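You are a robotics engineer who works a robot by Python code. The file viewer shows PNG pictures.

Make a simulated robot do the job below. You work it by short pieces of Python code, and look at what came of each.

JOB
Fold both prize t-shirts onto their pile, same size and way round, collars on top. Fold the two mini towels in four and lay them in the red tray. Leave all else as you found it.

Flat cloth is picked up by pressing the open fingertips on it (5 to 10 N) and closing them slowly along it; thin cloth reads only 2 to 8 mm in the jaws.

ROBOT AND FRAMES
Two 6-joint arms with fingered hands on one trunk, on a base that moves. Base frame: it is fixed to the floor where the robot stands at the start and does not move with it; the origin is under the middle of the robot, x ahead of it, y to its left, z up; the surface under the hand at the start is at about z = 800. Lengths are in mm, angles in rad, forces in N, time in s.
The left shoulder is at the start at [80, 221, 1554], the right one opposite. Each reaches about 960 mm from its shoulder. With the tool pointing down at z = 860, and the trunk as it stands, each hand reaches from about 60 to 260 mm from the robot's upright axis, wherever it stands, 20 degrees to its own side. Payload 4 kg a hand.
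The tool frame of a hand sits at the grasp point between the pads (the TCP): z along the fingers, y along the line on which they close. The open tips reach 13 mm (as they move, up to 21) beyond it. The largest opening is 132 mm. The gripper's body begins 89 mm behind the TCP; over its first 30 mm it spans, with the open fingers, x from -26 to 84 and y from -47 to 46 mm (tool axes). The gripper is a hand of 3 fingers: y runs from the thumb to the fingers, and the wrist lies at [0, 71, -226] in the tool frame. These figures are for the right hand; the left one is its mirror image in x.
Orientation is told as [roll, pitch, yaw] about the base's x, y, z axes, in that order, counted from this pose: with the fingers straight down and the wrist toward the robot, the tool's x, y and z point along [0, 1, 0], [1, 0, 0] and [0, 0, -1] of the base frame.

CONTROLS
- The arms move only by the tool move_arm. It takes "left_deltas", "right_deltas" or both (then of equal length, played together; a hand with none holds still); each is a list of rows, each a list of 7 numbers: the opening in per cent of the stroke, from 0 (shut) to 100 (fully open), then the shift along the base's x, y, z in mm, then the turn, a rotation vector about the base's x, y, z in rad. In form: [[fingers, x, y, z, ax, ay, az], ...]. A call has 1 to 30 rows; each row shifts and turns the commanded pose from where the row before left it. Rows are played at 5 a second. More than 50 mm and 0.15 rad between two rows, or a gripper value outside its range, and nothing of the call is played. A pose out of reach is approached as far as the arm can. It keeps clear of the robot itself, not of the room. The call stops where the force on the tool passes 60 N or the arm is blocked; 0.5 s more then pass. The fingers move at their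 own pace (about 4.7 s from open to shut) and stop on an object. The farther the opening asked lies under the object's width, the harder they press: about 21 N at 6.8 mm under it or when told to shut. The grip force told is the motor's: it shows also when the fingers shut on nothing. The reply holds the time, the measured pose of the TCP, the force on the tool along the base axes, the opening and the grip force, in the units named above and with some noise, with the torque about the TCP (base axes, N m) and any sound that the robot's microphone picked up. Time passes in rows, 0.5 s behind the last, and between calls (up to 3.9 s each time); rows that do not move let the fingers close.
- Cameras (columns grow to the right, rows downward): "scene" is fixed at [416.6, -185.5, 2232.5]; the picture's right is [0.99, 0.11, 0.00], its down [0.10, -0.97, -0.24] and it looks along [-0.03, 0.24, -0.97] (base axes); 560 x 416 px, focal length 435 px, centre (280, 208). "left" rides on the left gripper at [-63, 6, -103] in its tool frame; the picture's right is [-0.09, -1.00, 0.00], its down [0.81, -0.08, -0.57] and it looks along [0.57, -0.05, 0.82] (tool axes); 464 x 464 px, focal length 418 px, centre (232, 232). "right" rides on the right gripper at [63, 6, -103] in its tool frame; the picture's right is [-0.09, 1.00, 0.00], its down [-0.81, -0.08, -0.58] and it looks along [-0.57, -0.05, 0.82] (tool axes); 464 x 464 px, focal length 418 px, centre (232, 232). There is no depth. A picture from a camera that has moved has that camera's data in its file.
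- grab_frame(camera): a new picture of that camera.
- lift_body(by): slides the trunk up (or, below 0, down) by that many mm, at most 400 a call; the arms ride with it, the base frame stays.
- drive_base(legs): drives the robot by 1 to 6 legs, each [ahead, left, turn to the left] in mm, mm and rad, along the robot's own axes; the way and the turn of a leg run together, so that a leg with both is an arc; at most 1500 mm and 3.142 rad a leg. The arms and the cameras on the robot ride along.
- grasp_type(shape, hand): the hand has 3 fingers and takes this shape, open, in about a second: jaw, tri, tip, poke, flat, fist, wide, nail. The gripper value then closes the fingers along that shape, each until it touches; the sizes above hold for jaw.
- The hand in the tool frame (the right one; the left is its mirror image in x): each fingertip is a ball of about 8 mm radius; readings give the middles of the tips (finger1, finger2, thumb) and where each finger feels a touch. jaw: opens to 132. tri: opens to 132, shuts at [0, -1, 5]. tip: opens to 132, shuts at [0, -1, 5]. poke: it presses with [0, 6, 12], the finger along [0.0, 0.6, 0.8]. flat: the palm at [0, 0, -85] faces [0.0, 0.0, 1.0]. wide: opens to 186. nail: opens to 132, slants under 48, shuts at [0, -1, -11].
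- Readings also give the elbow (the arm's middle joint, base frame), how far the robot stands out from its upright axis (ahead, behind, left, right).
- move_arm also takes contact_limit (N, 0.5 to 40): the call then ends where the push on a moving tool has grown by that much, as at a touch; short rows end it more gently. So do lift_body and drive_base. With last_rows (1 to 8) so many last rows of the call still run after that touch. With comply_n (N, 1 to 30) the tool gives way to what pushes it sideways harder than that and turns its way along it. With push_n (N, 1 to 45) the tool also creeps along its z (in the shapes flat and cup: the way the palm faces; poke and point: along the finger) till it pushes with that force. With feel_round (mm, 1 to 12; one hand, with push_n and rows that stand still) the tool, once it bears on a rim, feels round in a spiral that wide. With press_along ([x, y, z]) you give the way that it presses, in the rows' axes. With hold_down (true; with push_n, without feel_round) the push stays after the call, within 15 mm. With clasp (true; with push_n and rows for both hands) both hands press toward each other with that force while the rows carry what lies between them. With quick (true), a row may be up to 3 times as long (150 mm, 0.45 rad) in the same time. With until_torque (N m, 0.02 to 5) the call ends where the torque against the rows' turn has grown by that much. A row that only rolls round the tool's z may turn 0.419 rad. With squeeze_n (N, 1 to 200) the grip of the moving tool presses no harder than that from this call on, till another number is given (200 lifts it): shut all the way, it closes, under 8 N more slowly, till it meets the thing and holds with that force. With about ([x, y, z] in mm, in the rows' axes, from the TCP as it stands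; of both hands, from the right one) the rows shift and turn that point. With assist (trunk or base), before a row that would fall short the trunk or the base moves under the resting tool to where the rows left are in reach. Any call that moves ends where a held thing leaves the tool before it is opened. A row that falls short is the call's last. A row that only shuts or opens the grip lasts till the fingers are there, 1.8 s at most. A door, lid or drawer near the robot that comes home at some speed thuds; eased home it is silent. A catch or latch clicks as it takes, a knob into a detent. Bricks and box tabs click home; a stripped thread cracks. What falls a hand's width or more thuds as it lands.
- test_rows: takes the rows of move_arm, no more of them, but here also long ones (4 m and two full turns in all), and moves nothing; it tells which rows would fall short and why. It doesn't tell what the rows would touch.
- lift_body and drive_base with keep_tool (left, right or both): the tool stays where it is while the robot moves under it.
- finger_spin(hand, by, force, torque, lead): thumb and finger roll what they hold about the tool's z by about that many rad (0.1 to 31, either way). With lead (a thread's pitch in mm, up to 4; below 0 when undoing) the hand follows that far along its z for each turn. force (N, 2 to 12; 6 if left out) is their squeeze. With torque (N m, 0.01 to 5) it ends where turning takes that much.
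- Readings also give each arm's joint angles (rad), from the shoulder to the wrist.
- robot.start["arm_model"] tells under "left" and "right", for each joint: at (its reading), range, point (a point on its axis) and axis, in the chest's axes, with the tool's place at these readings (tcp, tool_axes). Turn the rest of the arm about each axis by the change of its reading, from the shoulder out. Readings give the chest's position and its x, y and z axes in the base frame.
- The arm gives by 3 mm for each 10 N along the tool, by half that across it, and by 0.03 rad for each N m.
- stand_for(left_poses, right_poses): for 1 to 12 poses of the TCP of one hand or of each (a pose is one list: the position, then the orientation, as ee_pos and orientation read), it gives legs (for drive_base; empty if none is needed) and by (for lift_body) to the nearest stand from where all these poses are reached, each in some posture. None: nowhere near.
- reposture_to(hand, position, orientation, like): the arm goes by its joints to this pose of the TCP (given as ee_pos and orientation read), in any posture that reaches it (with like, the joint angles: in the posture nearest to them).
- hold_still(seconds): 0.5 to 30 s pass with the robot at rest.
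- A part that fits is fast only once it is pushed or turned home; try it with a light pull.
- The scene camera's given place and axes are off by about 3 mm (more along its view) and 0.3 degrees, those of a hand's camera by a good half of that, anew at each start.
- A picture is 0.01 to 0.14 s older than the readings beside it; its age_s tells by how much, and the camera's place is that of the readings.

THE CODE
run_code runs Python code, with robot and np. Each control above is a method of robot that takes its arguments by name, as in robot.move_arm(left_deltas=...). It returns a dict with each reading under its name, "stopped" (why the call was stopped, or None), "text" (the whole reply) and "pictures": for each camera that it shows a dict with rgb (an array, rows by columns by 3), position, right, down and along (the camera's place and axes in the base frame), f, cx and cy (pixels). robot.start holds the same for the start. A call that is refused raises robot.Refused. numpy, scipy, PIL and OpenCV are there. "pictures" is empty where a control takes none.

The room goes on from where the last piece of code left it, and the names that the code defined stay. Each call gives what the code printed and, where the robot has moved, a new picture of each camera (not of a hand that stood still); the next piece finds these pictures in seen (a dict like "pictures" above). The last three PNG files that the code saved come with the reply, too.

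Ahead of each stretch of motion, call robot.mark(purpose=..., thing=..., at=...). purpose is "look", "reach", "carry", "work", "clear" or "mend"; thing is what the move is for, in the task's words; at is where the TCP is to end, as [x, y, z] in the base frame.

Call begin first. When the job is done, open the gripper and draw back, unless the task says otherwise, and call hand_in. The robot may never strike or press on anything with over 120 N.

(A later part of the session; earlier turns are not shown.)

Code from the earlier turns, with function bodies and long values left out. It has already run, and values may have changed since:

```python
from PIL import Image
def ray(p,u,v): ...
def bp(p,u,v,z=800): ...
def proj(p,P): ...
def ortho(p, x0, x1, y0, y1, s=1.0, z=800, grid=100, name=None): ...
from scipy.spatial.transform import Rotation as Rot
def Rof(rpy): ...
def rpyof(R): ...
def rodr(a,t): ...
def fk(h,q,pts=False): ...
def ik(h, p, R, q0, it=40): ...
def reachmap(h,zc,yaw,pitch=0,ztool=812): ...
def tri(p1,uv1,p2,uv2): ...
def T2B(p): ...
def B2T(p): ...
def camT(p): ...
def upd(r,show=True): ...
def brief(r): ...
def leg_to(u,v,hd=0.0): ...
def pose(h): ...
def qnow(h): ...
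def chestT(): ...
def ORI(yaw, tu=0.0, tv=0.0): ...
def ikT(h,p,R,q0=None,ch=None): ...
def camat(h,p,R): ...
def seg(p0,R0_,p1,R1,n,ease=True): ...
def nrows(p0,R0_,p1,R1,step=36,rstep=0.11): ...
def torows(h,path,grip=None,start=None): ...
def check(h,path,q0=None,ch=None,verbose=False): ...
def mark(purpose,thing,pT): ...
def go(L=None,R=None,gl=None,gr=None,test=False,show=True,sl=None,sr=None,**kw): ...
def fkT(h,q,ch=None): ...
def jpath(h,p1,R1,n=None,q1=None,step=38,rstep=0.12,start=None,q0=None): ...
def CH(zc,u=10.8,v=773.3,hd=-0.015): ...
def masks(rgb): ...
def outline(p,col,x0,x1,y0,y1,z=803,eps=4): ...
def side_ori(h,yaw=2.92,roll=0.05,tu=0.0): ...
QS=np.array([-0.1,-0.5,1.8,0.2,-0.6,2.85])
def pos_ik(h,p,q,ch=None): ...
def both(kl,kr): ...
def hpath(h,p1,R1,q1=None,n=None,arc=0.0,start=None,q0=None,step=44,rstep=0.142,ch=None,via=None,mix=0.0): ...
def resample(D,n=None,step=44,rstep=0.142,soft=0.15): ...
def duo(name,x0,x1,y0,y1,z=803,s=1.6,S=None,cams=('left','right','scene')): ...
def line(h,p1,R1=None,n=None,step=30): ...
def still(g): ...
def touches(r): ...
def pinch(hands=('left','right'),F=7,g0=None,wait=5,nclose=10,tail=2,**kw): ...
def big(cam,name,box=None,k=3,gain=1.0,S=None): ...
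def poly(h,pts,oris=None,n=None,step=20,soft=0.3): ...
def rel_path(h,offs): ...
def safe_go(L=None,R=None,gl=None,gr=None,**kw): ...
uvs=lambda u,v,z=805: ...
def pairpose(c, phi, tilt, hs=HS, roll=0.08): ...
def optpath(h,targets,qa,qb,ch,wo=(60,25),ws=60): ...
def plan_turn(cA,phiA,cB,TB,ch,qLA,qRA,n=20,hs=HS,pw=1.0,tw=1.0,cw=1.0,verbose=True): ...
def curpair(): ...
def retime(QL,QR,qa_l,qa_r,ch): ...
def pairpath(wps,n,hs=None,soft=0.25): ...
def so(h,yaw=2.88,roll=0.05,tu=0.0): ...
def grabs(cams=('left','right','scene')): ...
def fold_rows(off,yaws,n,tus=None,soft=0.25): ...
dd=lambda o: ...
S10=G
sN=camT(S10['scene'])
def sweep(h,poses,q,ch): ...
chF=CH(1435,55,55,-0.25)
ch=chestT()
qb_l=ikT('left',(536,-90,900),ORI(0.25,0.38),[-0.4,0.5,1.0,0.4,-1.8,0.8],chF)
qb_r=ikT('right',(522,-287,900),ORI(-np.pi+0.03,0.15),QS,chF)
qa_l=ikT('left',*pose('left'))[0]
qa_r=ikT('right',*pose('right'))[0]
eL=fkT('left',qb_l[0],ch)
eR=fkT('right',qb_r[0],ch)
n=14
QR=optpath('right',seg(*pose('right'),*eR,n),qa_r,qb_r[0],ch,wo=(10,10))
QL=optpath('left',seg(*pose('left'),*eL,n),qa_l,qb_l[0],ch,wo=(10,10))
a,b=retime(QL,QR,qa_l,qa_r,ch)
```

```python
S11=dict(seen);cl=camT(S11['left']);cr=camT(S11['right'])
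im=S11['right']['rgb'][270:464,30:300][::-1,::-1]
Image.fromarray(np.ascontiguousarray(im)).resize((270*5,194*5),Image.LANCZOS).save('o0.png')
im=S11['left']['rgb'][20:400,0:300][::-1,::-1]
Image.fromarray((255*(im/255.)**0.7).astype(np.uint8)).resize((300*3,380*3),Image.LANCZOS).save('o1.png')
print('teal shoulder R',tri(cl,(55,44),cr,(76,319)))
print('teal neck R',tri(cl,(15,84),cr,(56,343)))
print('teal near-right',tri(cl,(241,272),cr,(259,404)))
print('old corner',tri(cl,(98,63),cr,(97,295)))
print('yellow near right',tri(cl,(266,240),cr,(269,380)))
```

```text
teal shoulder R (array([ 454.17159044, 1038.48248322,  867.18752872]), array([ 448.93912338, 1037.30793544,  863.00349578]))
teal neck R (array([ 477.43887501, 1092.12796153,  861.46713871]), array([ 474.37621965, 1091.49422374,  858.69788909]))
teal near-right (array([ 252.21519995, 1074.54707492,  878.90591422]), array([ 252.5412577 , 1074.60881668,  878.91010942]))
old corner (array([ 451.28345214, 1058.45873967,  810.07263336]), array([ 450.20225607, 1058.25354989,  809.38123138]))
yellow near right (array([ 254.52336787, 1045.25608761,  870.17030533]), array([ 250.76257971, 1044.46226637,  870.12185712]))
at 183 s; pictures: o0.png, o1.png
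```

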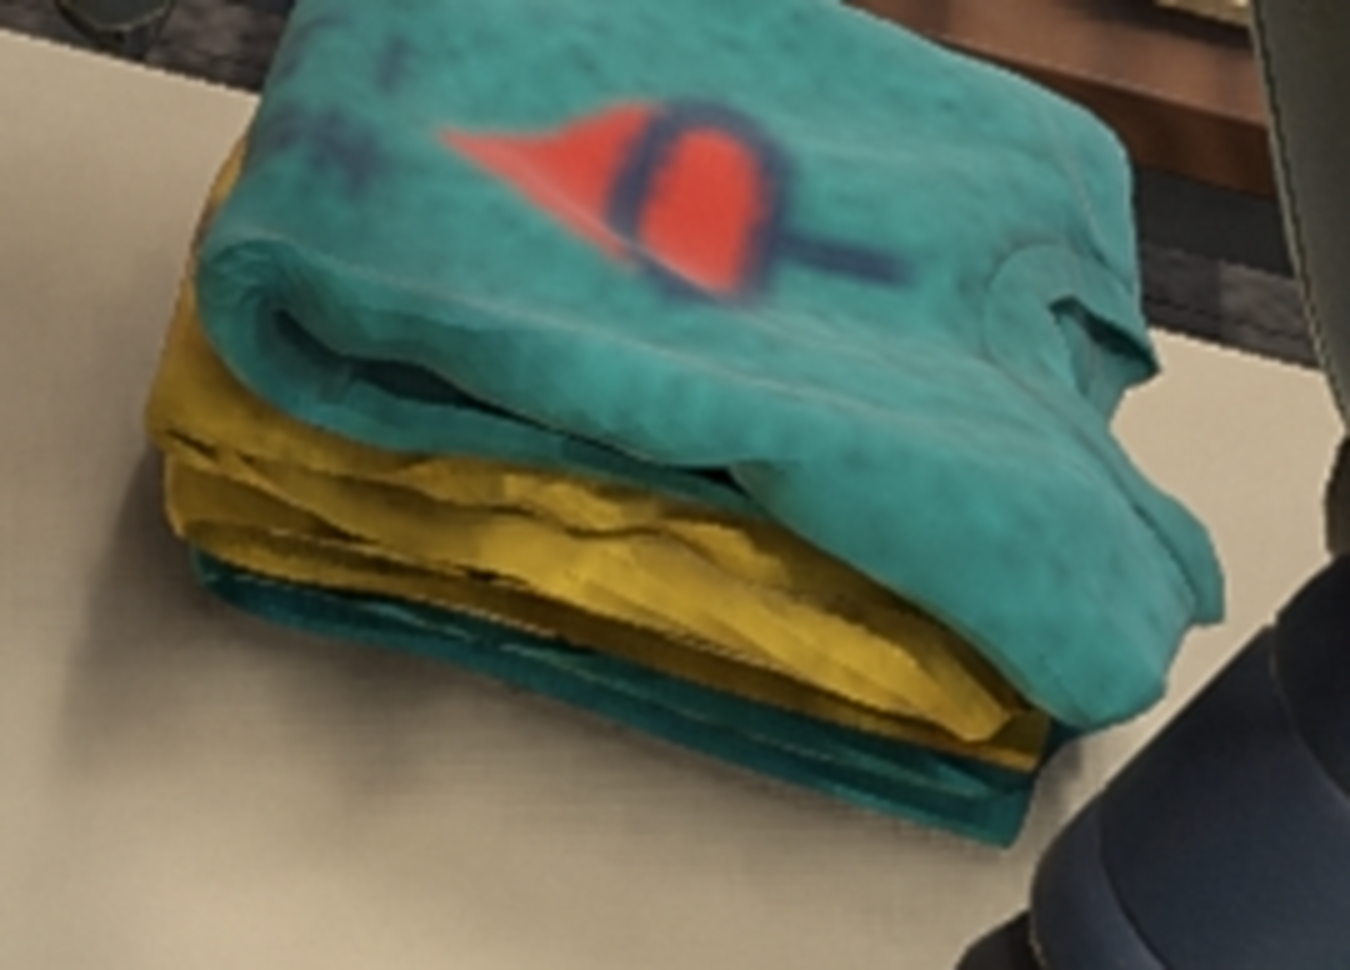

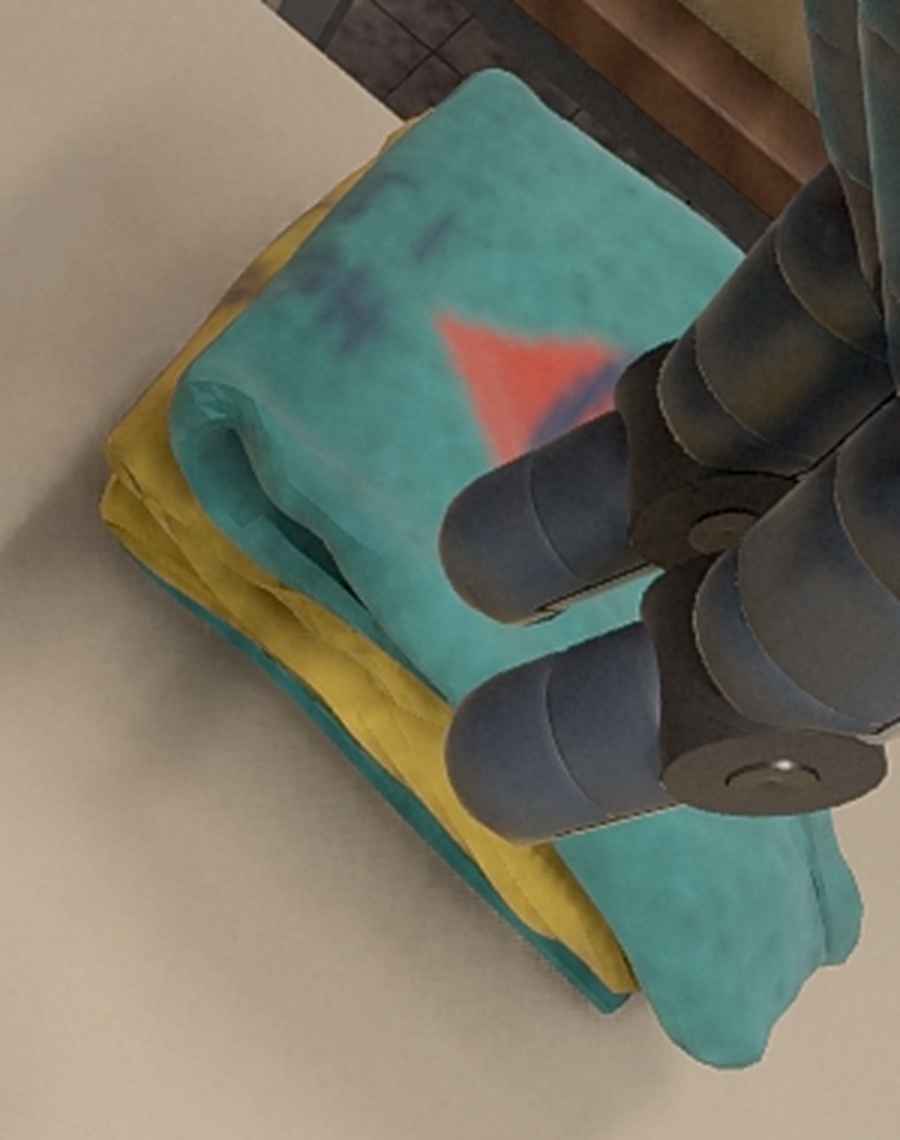

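```python
mark('reach','purple mini towel',[536,-90,900])
r=upd(robot.drive_base(legs=[leg_to(50,55,-0.25)]))
r=upd(robot.lift_body(by=-119))
G=grabs()
duo('o0.png',380,780,-350,50,z=803,s=1.6,S=G)
```

```text
t 188.5 stopped: None
  left T [ 533.5 -103.  1018.8] rpyT [-0.098 -0.365  0.271] F [-0.2 -0.3 -0.8] gap 44.0 grip 0.0 q [-0.524, 0.218, 0.0, 1.632, 0.351, -1.937, 1.1]
  right T [ 520.3 -300.  1019.3] rpyT [ 2.000e-03  1.520e-01 -3.106e+00] F [ 0.4 -0.4  0.3] gap 44.2 grip 0.1 q [0.063, -0.061, 0.0, 1.901, 0.295, -1.037, 2.758]
  base T [51.6 37.4] head -0.243 chest [61.5, 23.9, 1554.2]
t 190.6 stopped: None
  left T [ 533.7 -104.4  900.4] rpyT [-0.098 -0.365  0.271] F [-0.2  0.1 -0.5] gap 44.0 grip 0.1 q [-0.524, 0.218, 0.0, 1.634, 0.351, -1.937, 1.1]
  right T [ 520.5 -301.5  900.1] rpyT [ 2.000e-03  1.540e-01 -3.106e+00] F [-0.1 -0.1  0.7] gap 44.2 grip 0.0 q [0.063, -0.061, 0.0, 1.901, 0.295, -1.035, 2.756]
  base T [51.7 37.2] head -0.243 chest [61.4, 21.9, 1435.8]
at 191 s; pictures: scene, right, left, o0.png
```

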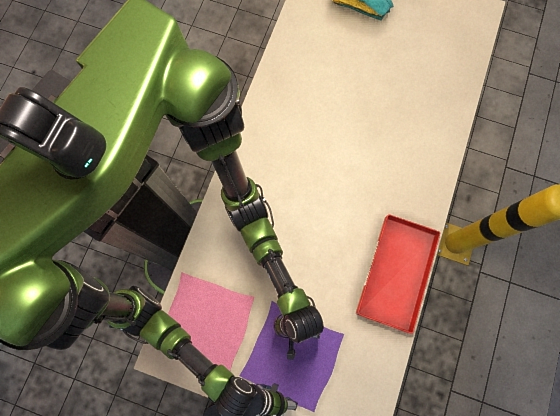

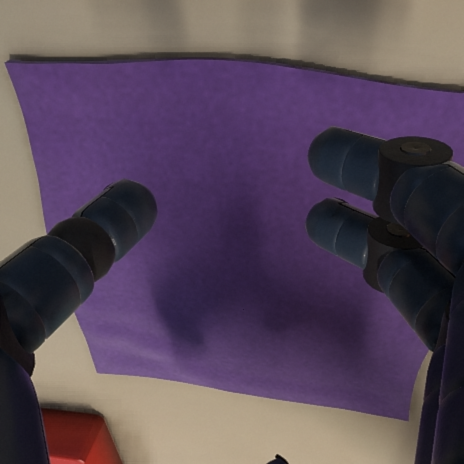

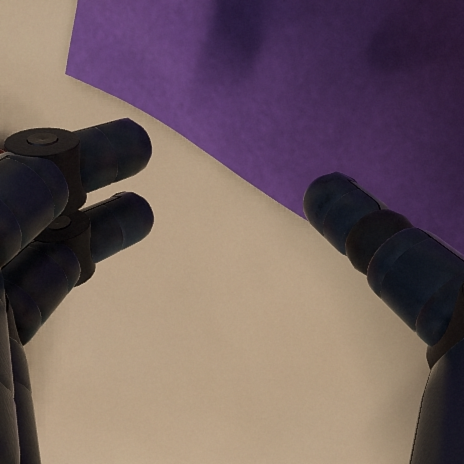

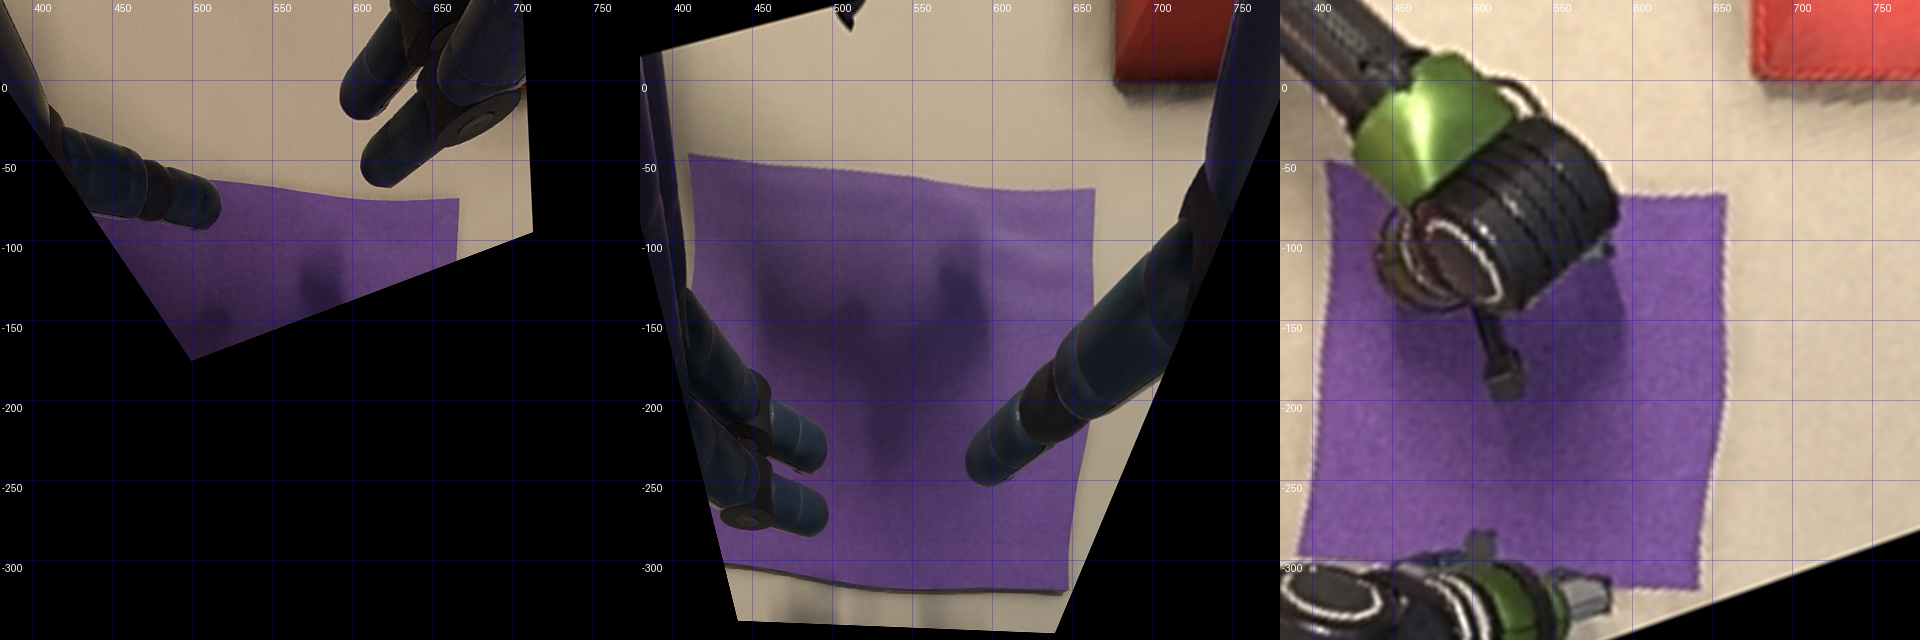

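```python
gL=np.array([539,-92,822.]);gR=np.array([523,-288,822.])
RLg=ORI(0.12,0.035);RRg=ORI(-np.pi-0.05,0.0)
for yaw in (0.0,0.06,0.12,0.2): print(yaw,ikT('left',gL,ORI(yaw,0.035))[0].round(2),round(ikT('left',gL,ORI(yaw,0.035))[2],3))
print(ikT('right',gR,RRg))
def late(h,p1,R1,n,pw=1.3):
    p0,R0_=pose(h);rv=Rot.from_matrix(R1@R0_.T).as_rotvec();out=[]
    for i in range(1,n+1):
        s=i/n;s=0.5*s+0.25*(1-np.cos(np.pi*s))
        out.append((p0+(np.array(p1)-p0)*s,Rot.from_rotvec(rv*s**pw).as_matrix()@R0_))
    return out
mark('reach','purple mini towel, middle line',gL)
r=safe_go(late('left',gL,RLg,5,1.0),late('right',gR,RRg,5,1.0))
r=pinch(wait=4,nclose=9,tail=1)
```

```text
0.0 [-0.41  0.43  1.06  0.43 -2.02  0.74] -0.009
0.06 [-0.4   0.43  1.08  0.46 -2.    0.79] 0.011
0.12 [-0.4   0.42  1.09  0.49 -1.98  0.85] 0.031
0.2 [-0.39  0.4   1.11  0.52 -1.95  0.92] 0.061
(array([-0.01704261,  0.01706562,  1.62210857,  0.13799203, -0.95475414,
        2.92479244]), np.True_, np.float64(0.0771775643693915))
left (np.True_, np.float64(0.029), np.float64(0.13))
right (np.True_, np.float64(0.077), np.float64(0.07))
t 192.3 stopped: None
  left T [538.7 -91.8 820.9] rpyT [-0.005 -0.035  0.117] F [-0.3 -0.2 -0.2] gap 44.0 grip 0.1 q [-0.403, 0.403, 0.0, 1.115, 0.487, -1.981, 0.853]
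  right T [ 522.8 -287.5  821.9] rpyT [0.004 0.    3.095] F [0.2 0.5 0.6] gap 44.2 grip 0.1 q [-0.017, 0.005, 0.0, 1.639, 0.136, -0.958, 2.923]
  base T [51.7 37.2] head -0.243 chest [61.5, 22.0, 1435.9]
t 197.8 stopped: None
  left T [539.8 -91.9 814.2] rpyT [-0.005 -0.038  0.117] F [0.4 0.1 5.7] gap 11.6 grip 20.5 q [-0.403, 0.41, 0.0, 1.082, 0.48, -1.957, 0.838]
  right T [ 523.2 -287.6  814.2] rpyT [4.000e-03 2.000e-03 3.095e+00] F [-1.   0.1  8.4] gap 10.8 grip 20.5 q [-0.017, 0.009, 0.0, 1.613, 0.14, -0.932, 2.918]
  base T [51.7 37.2] head -0.243 chest [60.6, 22.7, 1435.9]
    left_fingertips: [[-11.0, 9.8, 2.7], [11.9, 10.8, 2.7], [0.2, -8.7, 1.3]]
    right_fingertips: [[12.1, 9.2, 3.3], [-12.0, 8.3, 3.9], [0.0, -8.9, 2.5]]
at 198 s; pictures: scene, right, left
```

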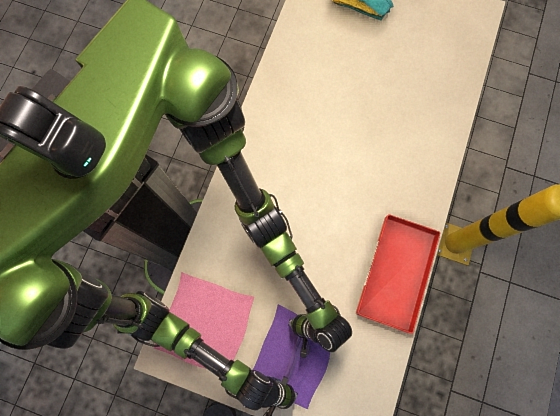

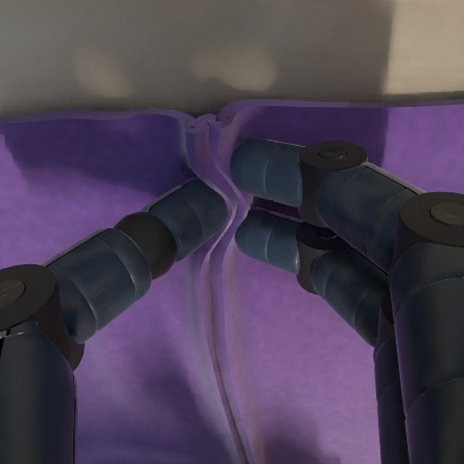

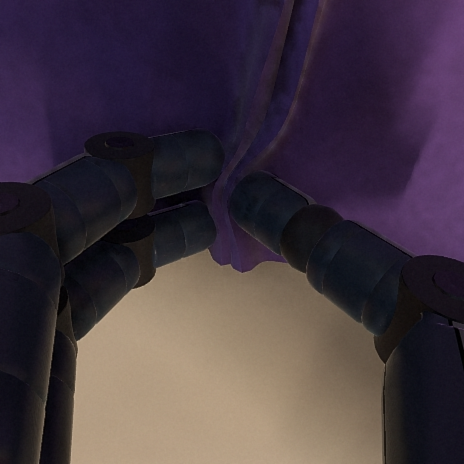

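```python
pl0=pose('left')[0];pr0=pose('right')[0]
def tow_rows(off,tl,tr,n,yl=0.15,yr=-np.pi+0.02,soft=0.3,rot=None):
    # rot: list of extra turns of the pair about its middle
    c0=(pl0+pr0)/2;A=[];B=[]
    for i,o in enumerate(off):
        Rz=Rot.from_euler('z',0 if rot is None else rot[i]).as_matrix()
        A.append(c0+Rz@(pl0-c0)+o);B.append(c0+Rz@(pr0-c0)+o)
    return poly('left',A,[ORI(yl,t) for t in tl],n=n,soft=soft),poly('right',B,[ORI(yr,t) for t in tr],n=n,soft=soft)
off=[np.array(o,float) for o in ((0,0,12),(2,0,50),(6,0,90),(10,0,118))]
a,b=tow_rows(off,[0.09,0.25,0.42,0.54],[0.04,0.2,0.36,0.48],8,rot=[0,0.02,0.05,0.07])
mark('work','purple mini towel, first fold',a[-1][0])
r=safe_go(a,b)
```

```text
left (np.True_, np.float64(0.029), np.float64(0.11))
right (np.True_, np.float64(0.182), np.float64(0.1))
t 199.9 stopped: None
  left T [542.7 -91.6 929.6] rpyT [-0.089 -0.527  0.176] F [-0.2 -1.1 -1.7] gap 11.2 grip 21.1 q [-0.555, 0.173, 0.0, 1.765, 0.195, -1.969, 0.998]
  right T [ 539.7 -288.4  929.1] rpyT [ 2.000e-03  4.750e-01 -3.122e+00] F [-0.1  0.6  0.2] gap 10.2 grip 21.0 q [0.063, -0.185, 0.0, 1.977, 0.475, -0.695, 2.634]
  base T [51.7 37.2] head -0.243 chest [61.0, 22.2, 1435.9]
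at 200 s; pictures: scene, right, left
```

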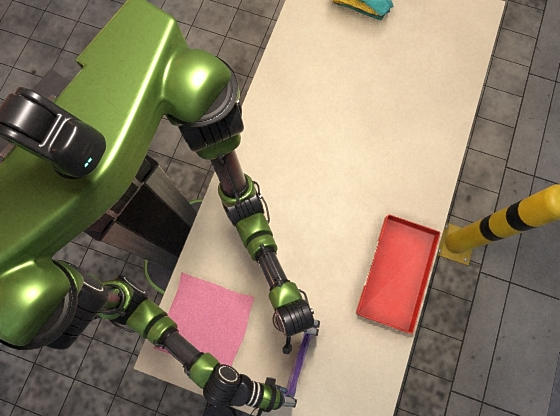

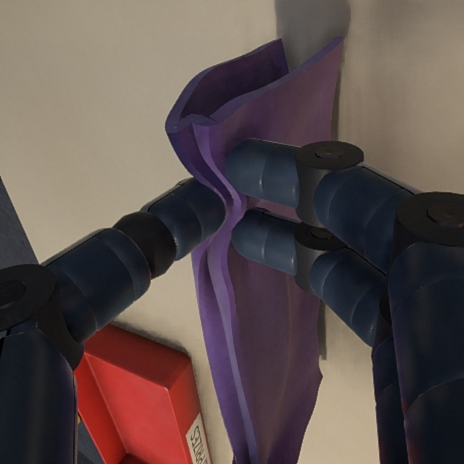

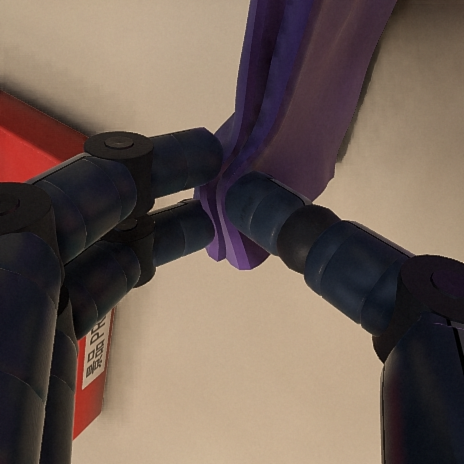

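```python
S12=dict(seen);cl=camT(S12['left']);cr=camT(S12['right']);cs=camT(S12['scene'])
print('low left corner',tri(cl,(334,175),cr,(321,373)))
print('right corners',[bp(cr,343,38,z).round() for z in (805,815,825)],[bp(cr,282,40,z).round() for z in (805,815,825)])
big('right','o0.png',gain=1.4)
print('tray bottom corner',bp(cr,190,352,802).round(),'label corner',tri(cl,(84,389),cr,(186,432)))
print('rim corner',tri(cr,(167,387),cs,proj(cs,[680,4,803])))
```

```text
low left corner (array([538.73129706, -66.27291381, 815.23943318]), array([538.04011077, -66.21786246, 815.14958922]))
right corners [array([ 542., -307.,  805.]), array([ 540., -309.,  815.]), array([ 537., -311.,  825.])] [array([ 573., -305.,  805.]), array([ 569., -308.,  815.]), array([ 565., -310.,  825.])]
tray bottom corner [677.  -6. 802.] label corner (array([1111.01668565, 1222.77167666,  368.65865497]), array([1149.9651151 , 1210.36822877,  378.64131526]))
rim corner (array([ 6.78299539e+02, -6.46397151e-01,  8.43346006e+02]), array([673.50746905,   1.6251631 , 842.70903715]))
at 200 s; pictures: o0.png
```

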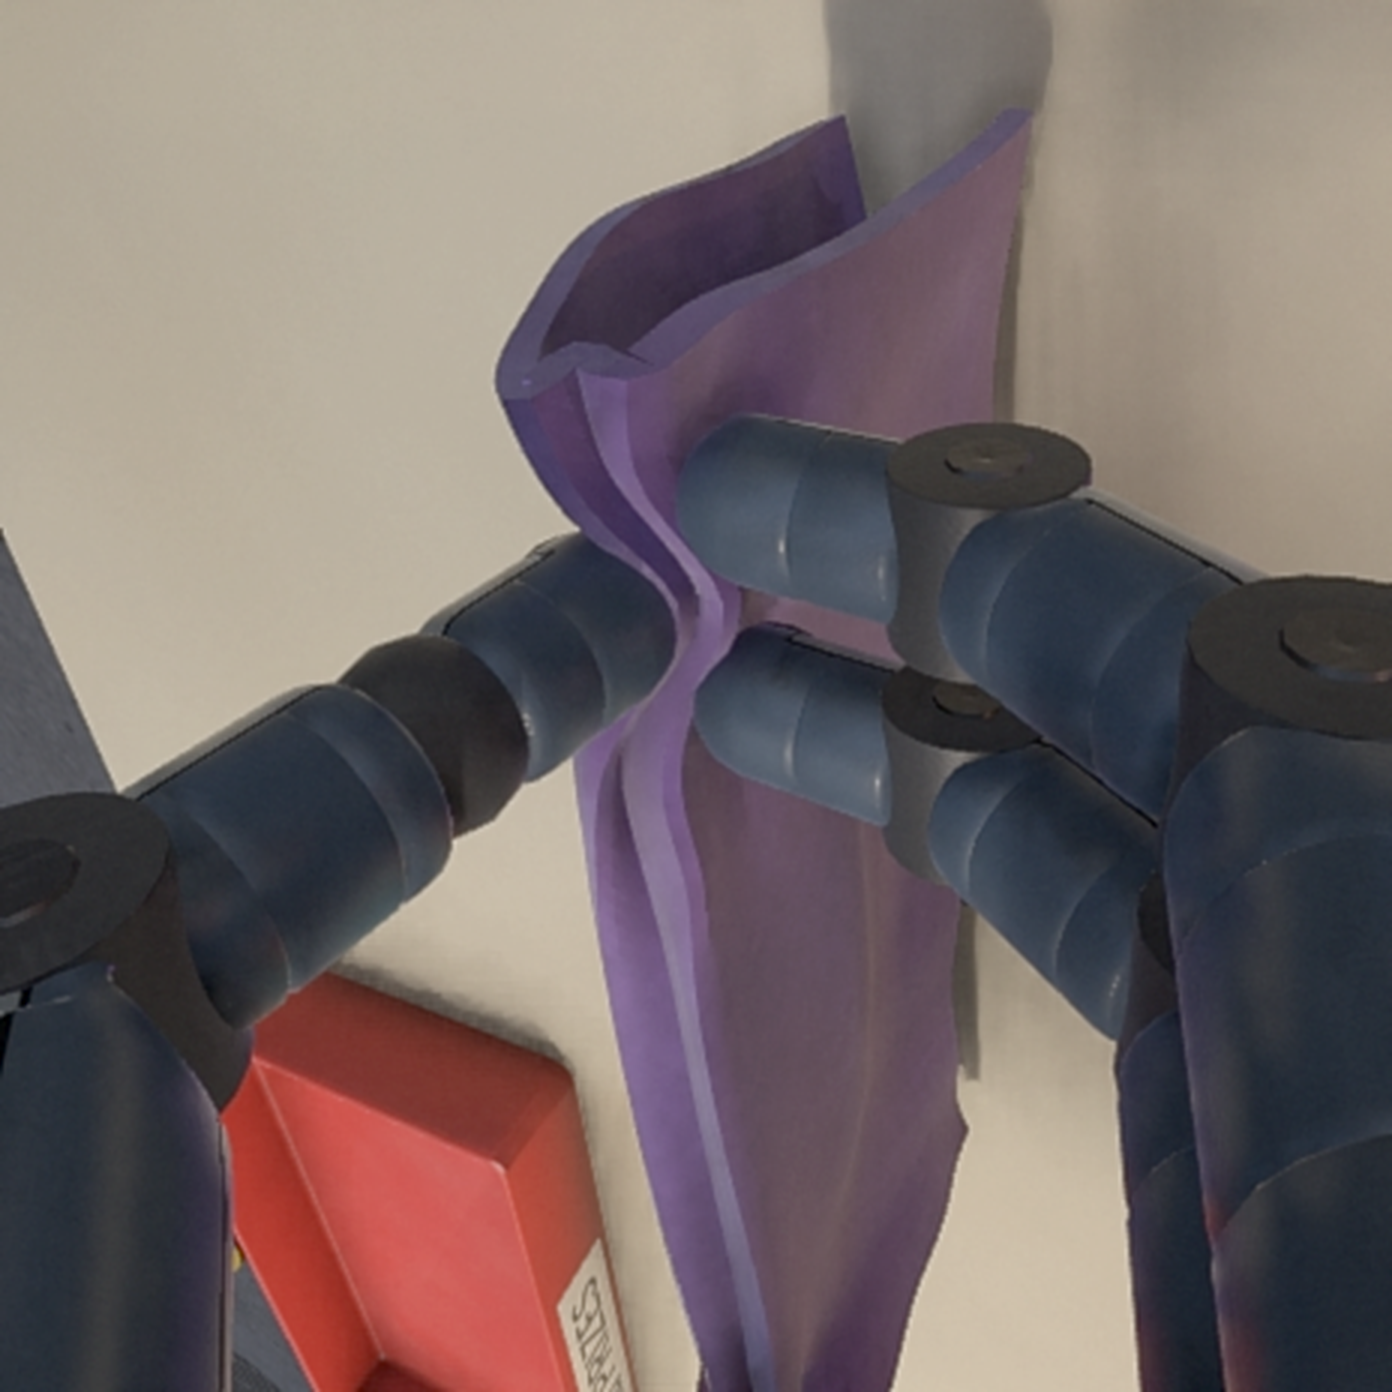

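```python
off=[np.array(o,float) for o in ((8,0,100),(-20,0,80),(-60,0,47),(-90,0,22),(-106,0,9))]
a,b=tow_rows(off,[0.52,0.48,0.42,0.36,0.33],[0.48,0.46,0.42,0.36,0.33],12,rot=[0.07]*5)
mark('work','purple mini towel, first fold',a[-1][0])
r=safe_go(a,b)
```

```text
left (np.True_, np.float64(0.062), np.float64(0.04))
right (np.True_, np.float64(0.392), np.float64(0.04))
t 204.2 stopped: None
  left T [426.2 -92.4 823.2] rpyT [-0.052 -0.328  0.159] F [-0.1 -0.2  0. ] gap 11.0 grip 21.5 q [-0.682, 0.024, 0.0, 1.651, 0.356, -1.801, 1.119]
  right T [ 424.  -288.1  823.8] rpyT [ 0.011  0.33  -3.119] F [0.5 0.3 0.7] gap 10.0 grip 21.3 q [0.173, -0.405, 0.0, 1.906, 0.661, -0.623, 2.334]
  base T [51.7 37.2] head -0.243 chest [60.3, 22.7, 1435.9]
at 204 s; pictures: scene, right, left
```

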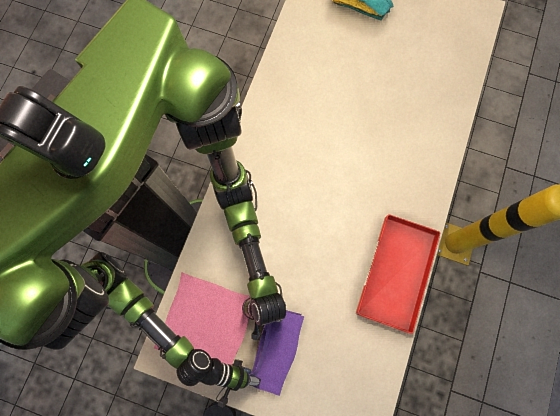

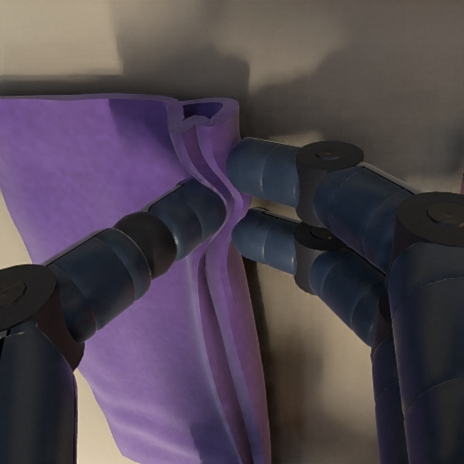

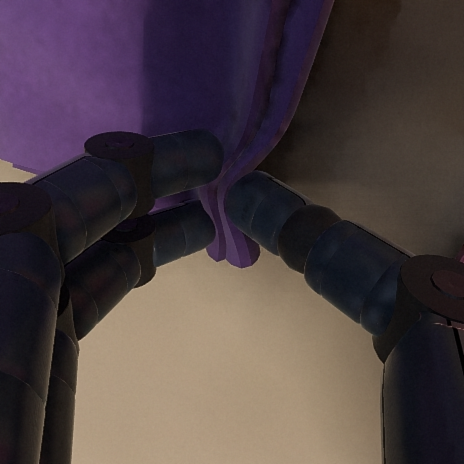

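```python
offs=[(-1,0,0),(-3,0,1),(-5,0,2),(-7,0,6),(-12,0,18),(-28,0,38)]
gs=[14,20,25,30,34,34]
mark('clear','purple mini towel',pose('left')[0]+offs[-1])
r=safe_go(rel_path('left',offs),rel_path('right',offs),gs,gs)
pL=np.array([250,-92,885.]);pR=np.array([255,-288,885.])
mark('reach','pink mini towel, middle line',pL)
a=poly('left',[pose('left')[0]+[-40,0,18],pL],[ORI(0.15,0.33),ORI(0.12,0.22)],n=6,soft=0.3);b=poly('right',[pose('right')[0]+[-40,0,18],pR],[ORI(-np.pi+0.02,0.28),ORI(-np.pi+0.03,0.08)],n=6,soft=0.3)
r=safe_go(a,b)
G=grabs()
duo('o0.png',80,580,-350,0,z=805,s=1.3,S=G)
```

```text
left (np.True_, np.float64(0.119), np.float64(0.08))
right (np.True_, np.float64(0.506), np.float64(0.09))
t 206.1 stopped: None
  left T [398.4 -91.8 861.6] rpyT [-0.052 -0.328  0.159] F [ 0.5  0.1 -1.3] gap 44.4 grip 0.1 q [-0.742, -0.014, 0.0, 1.805, 0.374, -1.888, 1.218]
  right T [ 395.1 -287.6  861.3] rpyT [ 0.012  0.332 -3.118] F [ 0.5 -0.6  0.5] gap 44.8 grip 0.1 q [0.229, -0.489, 0.0, 2.068, 0.654, -0.717, 2.339]
  base T [51.7 37.2] head -0.243 chest [60.1, 22.7, 1435.9]
left (np.True_, np.float64(0.096), np.float64(0.07))
right (np.True_, np.float64(0.246), np.float64(0.08))
right hand would fall short: row 1, 2, 3, 4, 5, 6 (row 1: the arm would meet the robot's body; short by 14.0 mm and 0.017 rad; no clear posture reaches the last pose from here; it does with the base 100.0 mm ahead and 0.0 to the left; it does with the tool turned by [-0.262, 0.052, -0.017] rad about the base axes; with assist the robot looks for a place from which the rows are in reach)
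left fingertips at the last pose, as now bent (base frame): [[250.0, -163.0, 887.0], [253.0, -139.0, 886.0], [192.0, -145.0, 874.0]]
right fingertips at the last pose, as now bent (base frame): [[149.0, -345.0, 878.0], [155.0, -322.0, 878.0], [212.0, -346.0, 884.0]]
Traceback (most recent call last):
  File "code76", line 9, in <module>
    r=safe_go(a,b)
  File "code27", line 10, in safe_go
    print(t['text']); raise RuntimeError('not in reach')
                      ^^^^^^^^^^^^^^^^^^^^^^^^^^^^^^^^^^
RuntimeError: not in reach
at 206 s; pictures: scene, right, left
```

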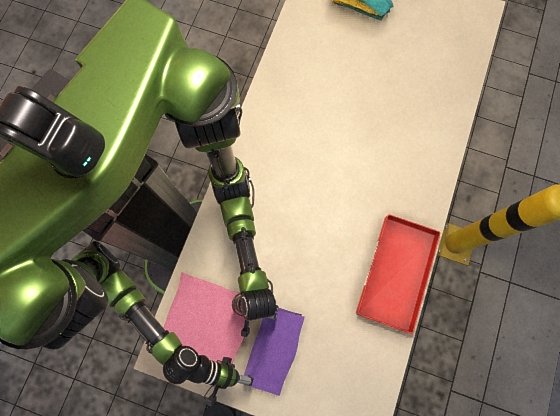

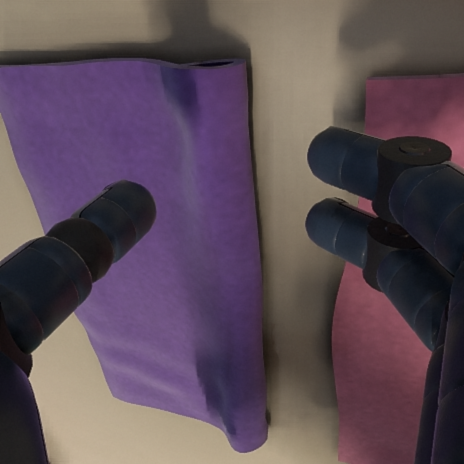

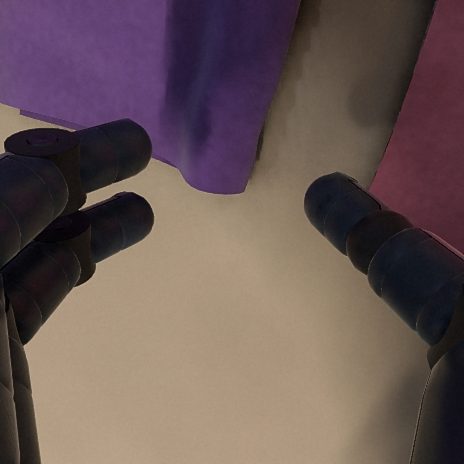

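```python
S13=dict(seen)
mark('reach','pink mini towel, middle line',[233,-92,862])
r=upd(robot.drive_base(legs=[leg_to(-113,37,-0.243)]))
G=grabs()
duo('o0.png',80,580,-350,0,z=805,s=1.3,S=G)
```

```text
t 207.7 stopped: None
  left T [236.5 -91.3 860.4] rpyT [-0.052 -0.325  0.164] F [-0.3 -0.2 -0.8] gap 44.4 grip 0.0 q [-0.74, -0.014, 0.0, 1.805, 0.374, -1.888, 1.218]
  right T [ 234.  -287.4  860.4] rpyT [ 0.01   0.328 -3.115] F [ 0.1 -0.9  0.3] gap 44.8 grip 0.1 q [0.23, -0.487, 0.0, 2.068, 0.654, -0.719, 2.339]
  base T [-114.    37.1] head -0.236 chest [-96.5, 59.5, 1435.9]
at 208 s; pictures: scene, right, left, o0.png
```

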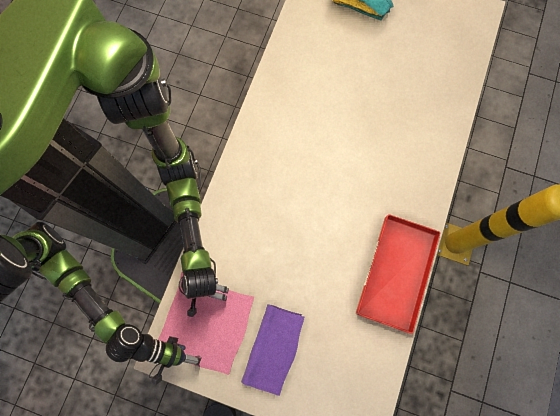

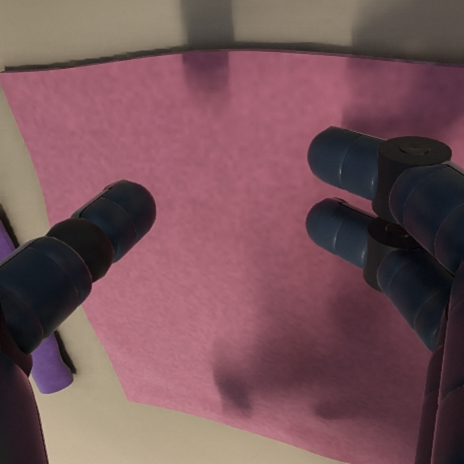

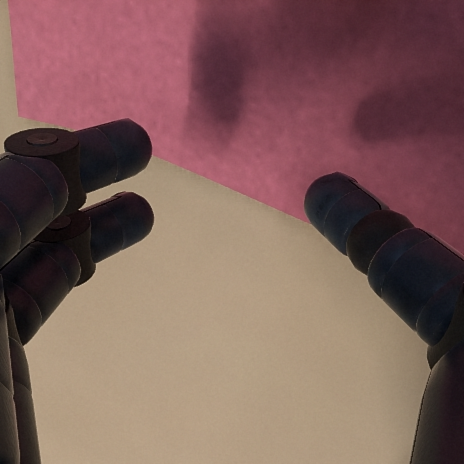

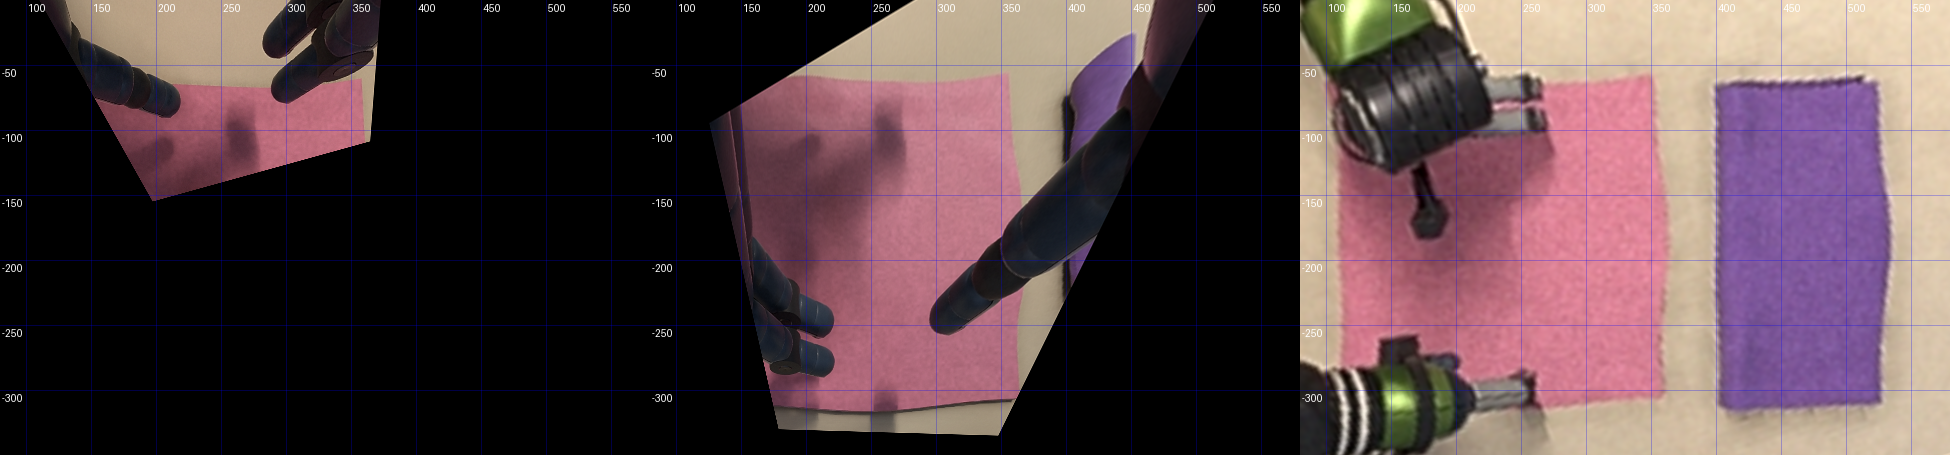

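```python
gL=np.array([233,-93,821.]);gR=np.array([239,-288,821.])
RLg=ORI(0.08,0.03);RRg=ORI(-np.pi+0.03,0.0)
r=safe_go(late('left',gL,RLg,4,0.9),late('right',gR,RRg,4,0.9))
r=pinch(wait=4,nclose=9,tail=1)
assert min(r['left_finger_gap'],r['right_finger_gap'])>6.5
pl0=pose('left')[0];pr0=pose('right')[0]
off=[np.array(o,float) for o in ((0,0,12),(20,0,55),(60,0,95),(108,0,118))]
a,b=tow_rows(off,[0.07,0.24,0.42,0.54],[0.03,0.16,0.32,0.45],9,rot=[0,0,-0.01,-0.02])
mark('work','pink mini towel, first fold',a[-1][0])
r=safe_go(a,b)
```

```text
left (np.True_, np.float64(0.013), np.float64(0.09))
right (np.True_, np.float64(0.319), np.float64(0.12))
t 209.1 stopped: None
  left T [229.8 -92.8 822.3] rpyT [-0.004 -0.031  0.08 ] F [ 0.2 -0.1  0.3] gap 44.4 grip 0.1 q [-0.618, 0.105, 0.0, 1.531, 0.579, -1.995, 1.084]
  right T [ 235.8 -288.   822.4] rpyT [ 0.000e+00  3.000e-03 -3.113e+00] F [0.2 0.3 0.3] gap 44.8 grip 0.1 q [0.112, -0.304, 0.0, 1.932, 0.291, -0.981, 2.681]
  base T [-114.    37.1] head -0.236 chest [-100.3, 60.4, 1435.9]
t 214.6 stopped: None
  left T [230.6 -93.4 814.5] rpyT [-0.005 -0.035  0.08 ] F [ 0.2 -1.3  5.3] gap 11.6 grip 20.7 q [-0.618, 0.108, 0.0, 1.501, 0.572, -1.972, 1.066]
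  right T [ 236.3 -287.6  814.1] rpyT [ 0.     0.005 -3.113] F [-1.7  1.   7.8] gap 11.6 grip 20.6 q [0.112, -0.3, 0.0, 1.902, 0.297, -0.956, 2.672]
  base T [-114.    37.2] head -0.236 chest [-101.4, 61.5, 1436.0]
    left_fingertips: [[-12.0, 8.8, 3.5], [12.1, 9.5, 3.2], [-0.2, -8.6, 1.9]]
    right_fingertips: [[12.0, 8.7, 3.1], [-11.7, 7.3, 3.2], [-0.2, -8.2, 1.1]]
left (np.True_, np.float64(0.019), np.float64(0.08))
right (np.True_, np.float64(0.322), np.float64(0.04))
t 217.2 stopped: None
  left T [340.3 -92.9 929.4] rpyT [-0.089 -0.532  0.171] F [ 0.  -0.5 -1.4] gap 8.2 grip 20.5 q [-0.627, 0.112, 0.0, 1.841, 0.194, -1.969, 1.059]
  right T [ 342.5 -287.9  928.9] rpyT [ 0.01   0.449 -3.117] F [-0.   0.2  0.5] gap 10.6 grip 20.6 q [0.091, -0.257, 0.0, 2.051, 0.482, -0.73, 2.611]
  base T [-114.    37.2] head -0.236 chest [-100.3, 60.4, 1435.9]
at 217 s; pictures: scene, right, left
```

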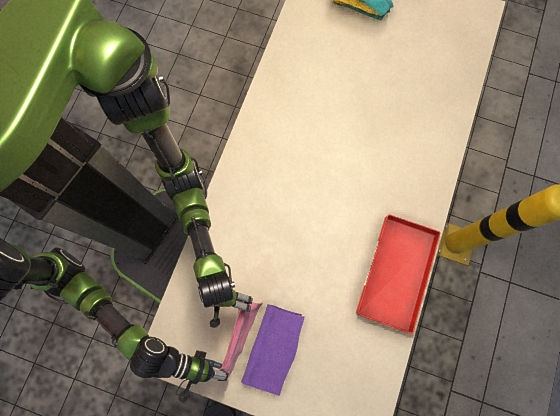

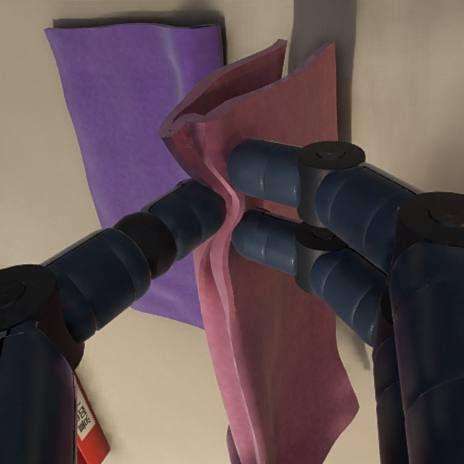

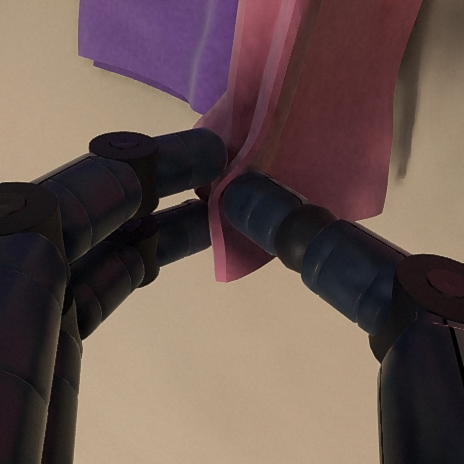

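```python
cl=camT(seen['left']);cr=camT(seen['right'])
print('near half left corner',tri(cl,(384,213),cr,(358,405)))
print('far half left corner',tri(cl,(196,192),cr,(228,428)))
big('left','o0.png',gain=1.6);big('right','o1.png',gain=1.3)
```

```text
near half left corner (array([305.24442755, -67.2888693 , 830.41300101]), array([305.21689772, -67.28784282, 830.41288617]))
far half left corner (array([382.30198826, -57.03813343, 876.30596416]), array([387.42464562, -57.47739968, 878.81244013]))
at 217 s; pictures: o0.png, o1.png
```

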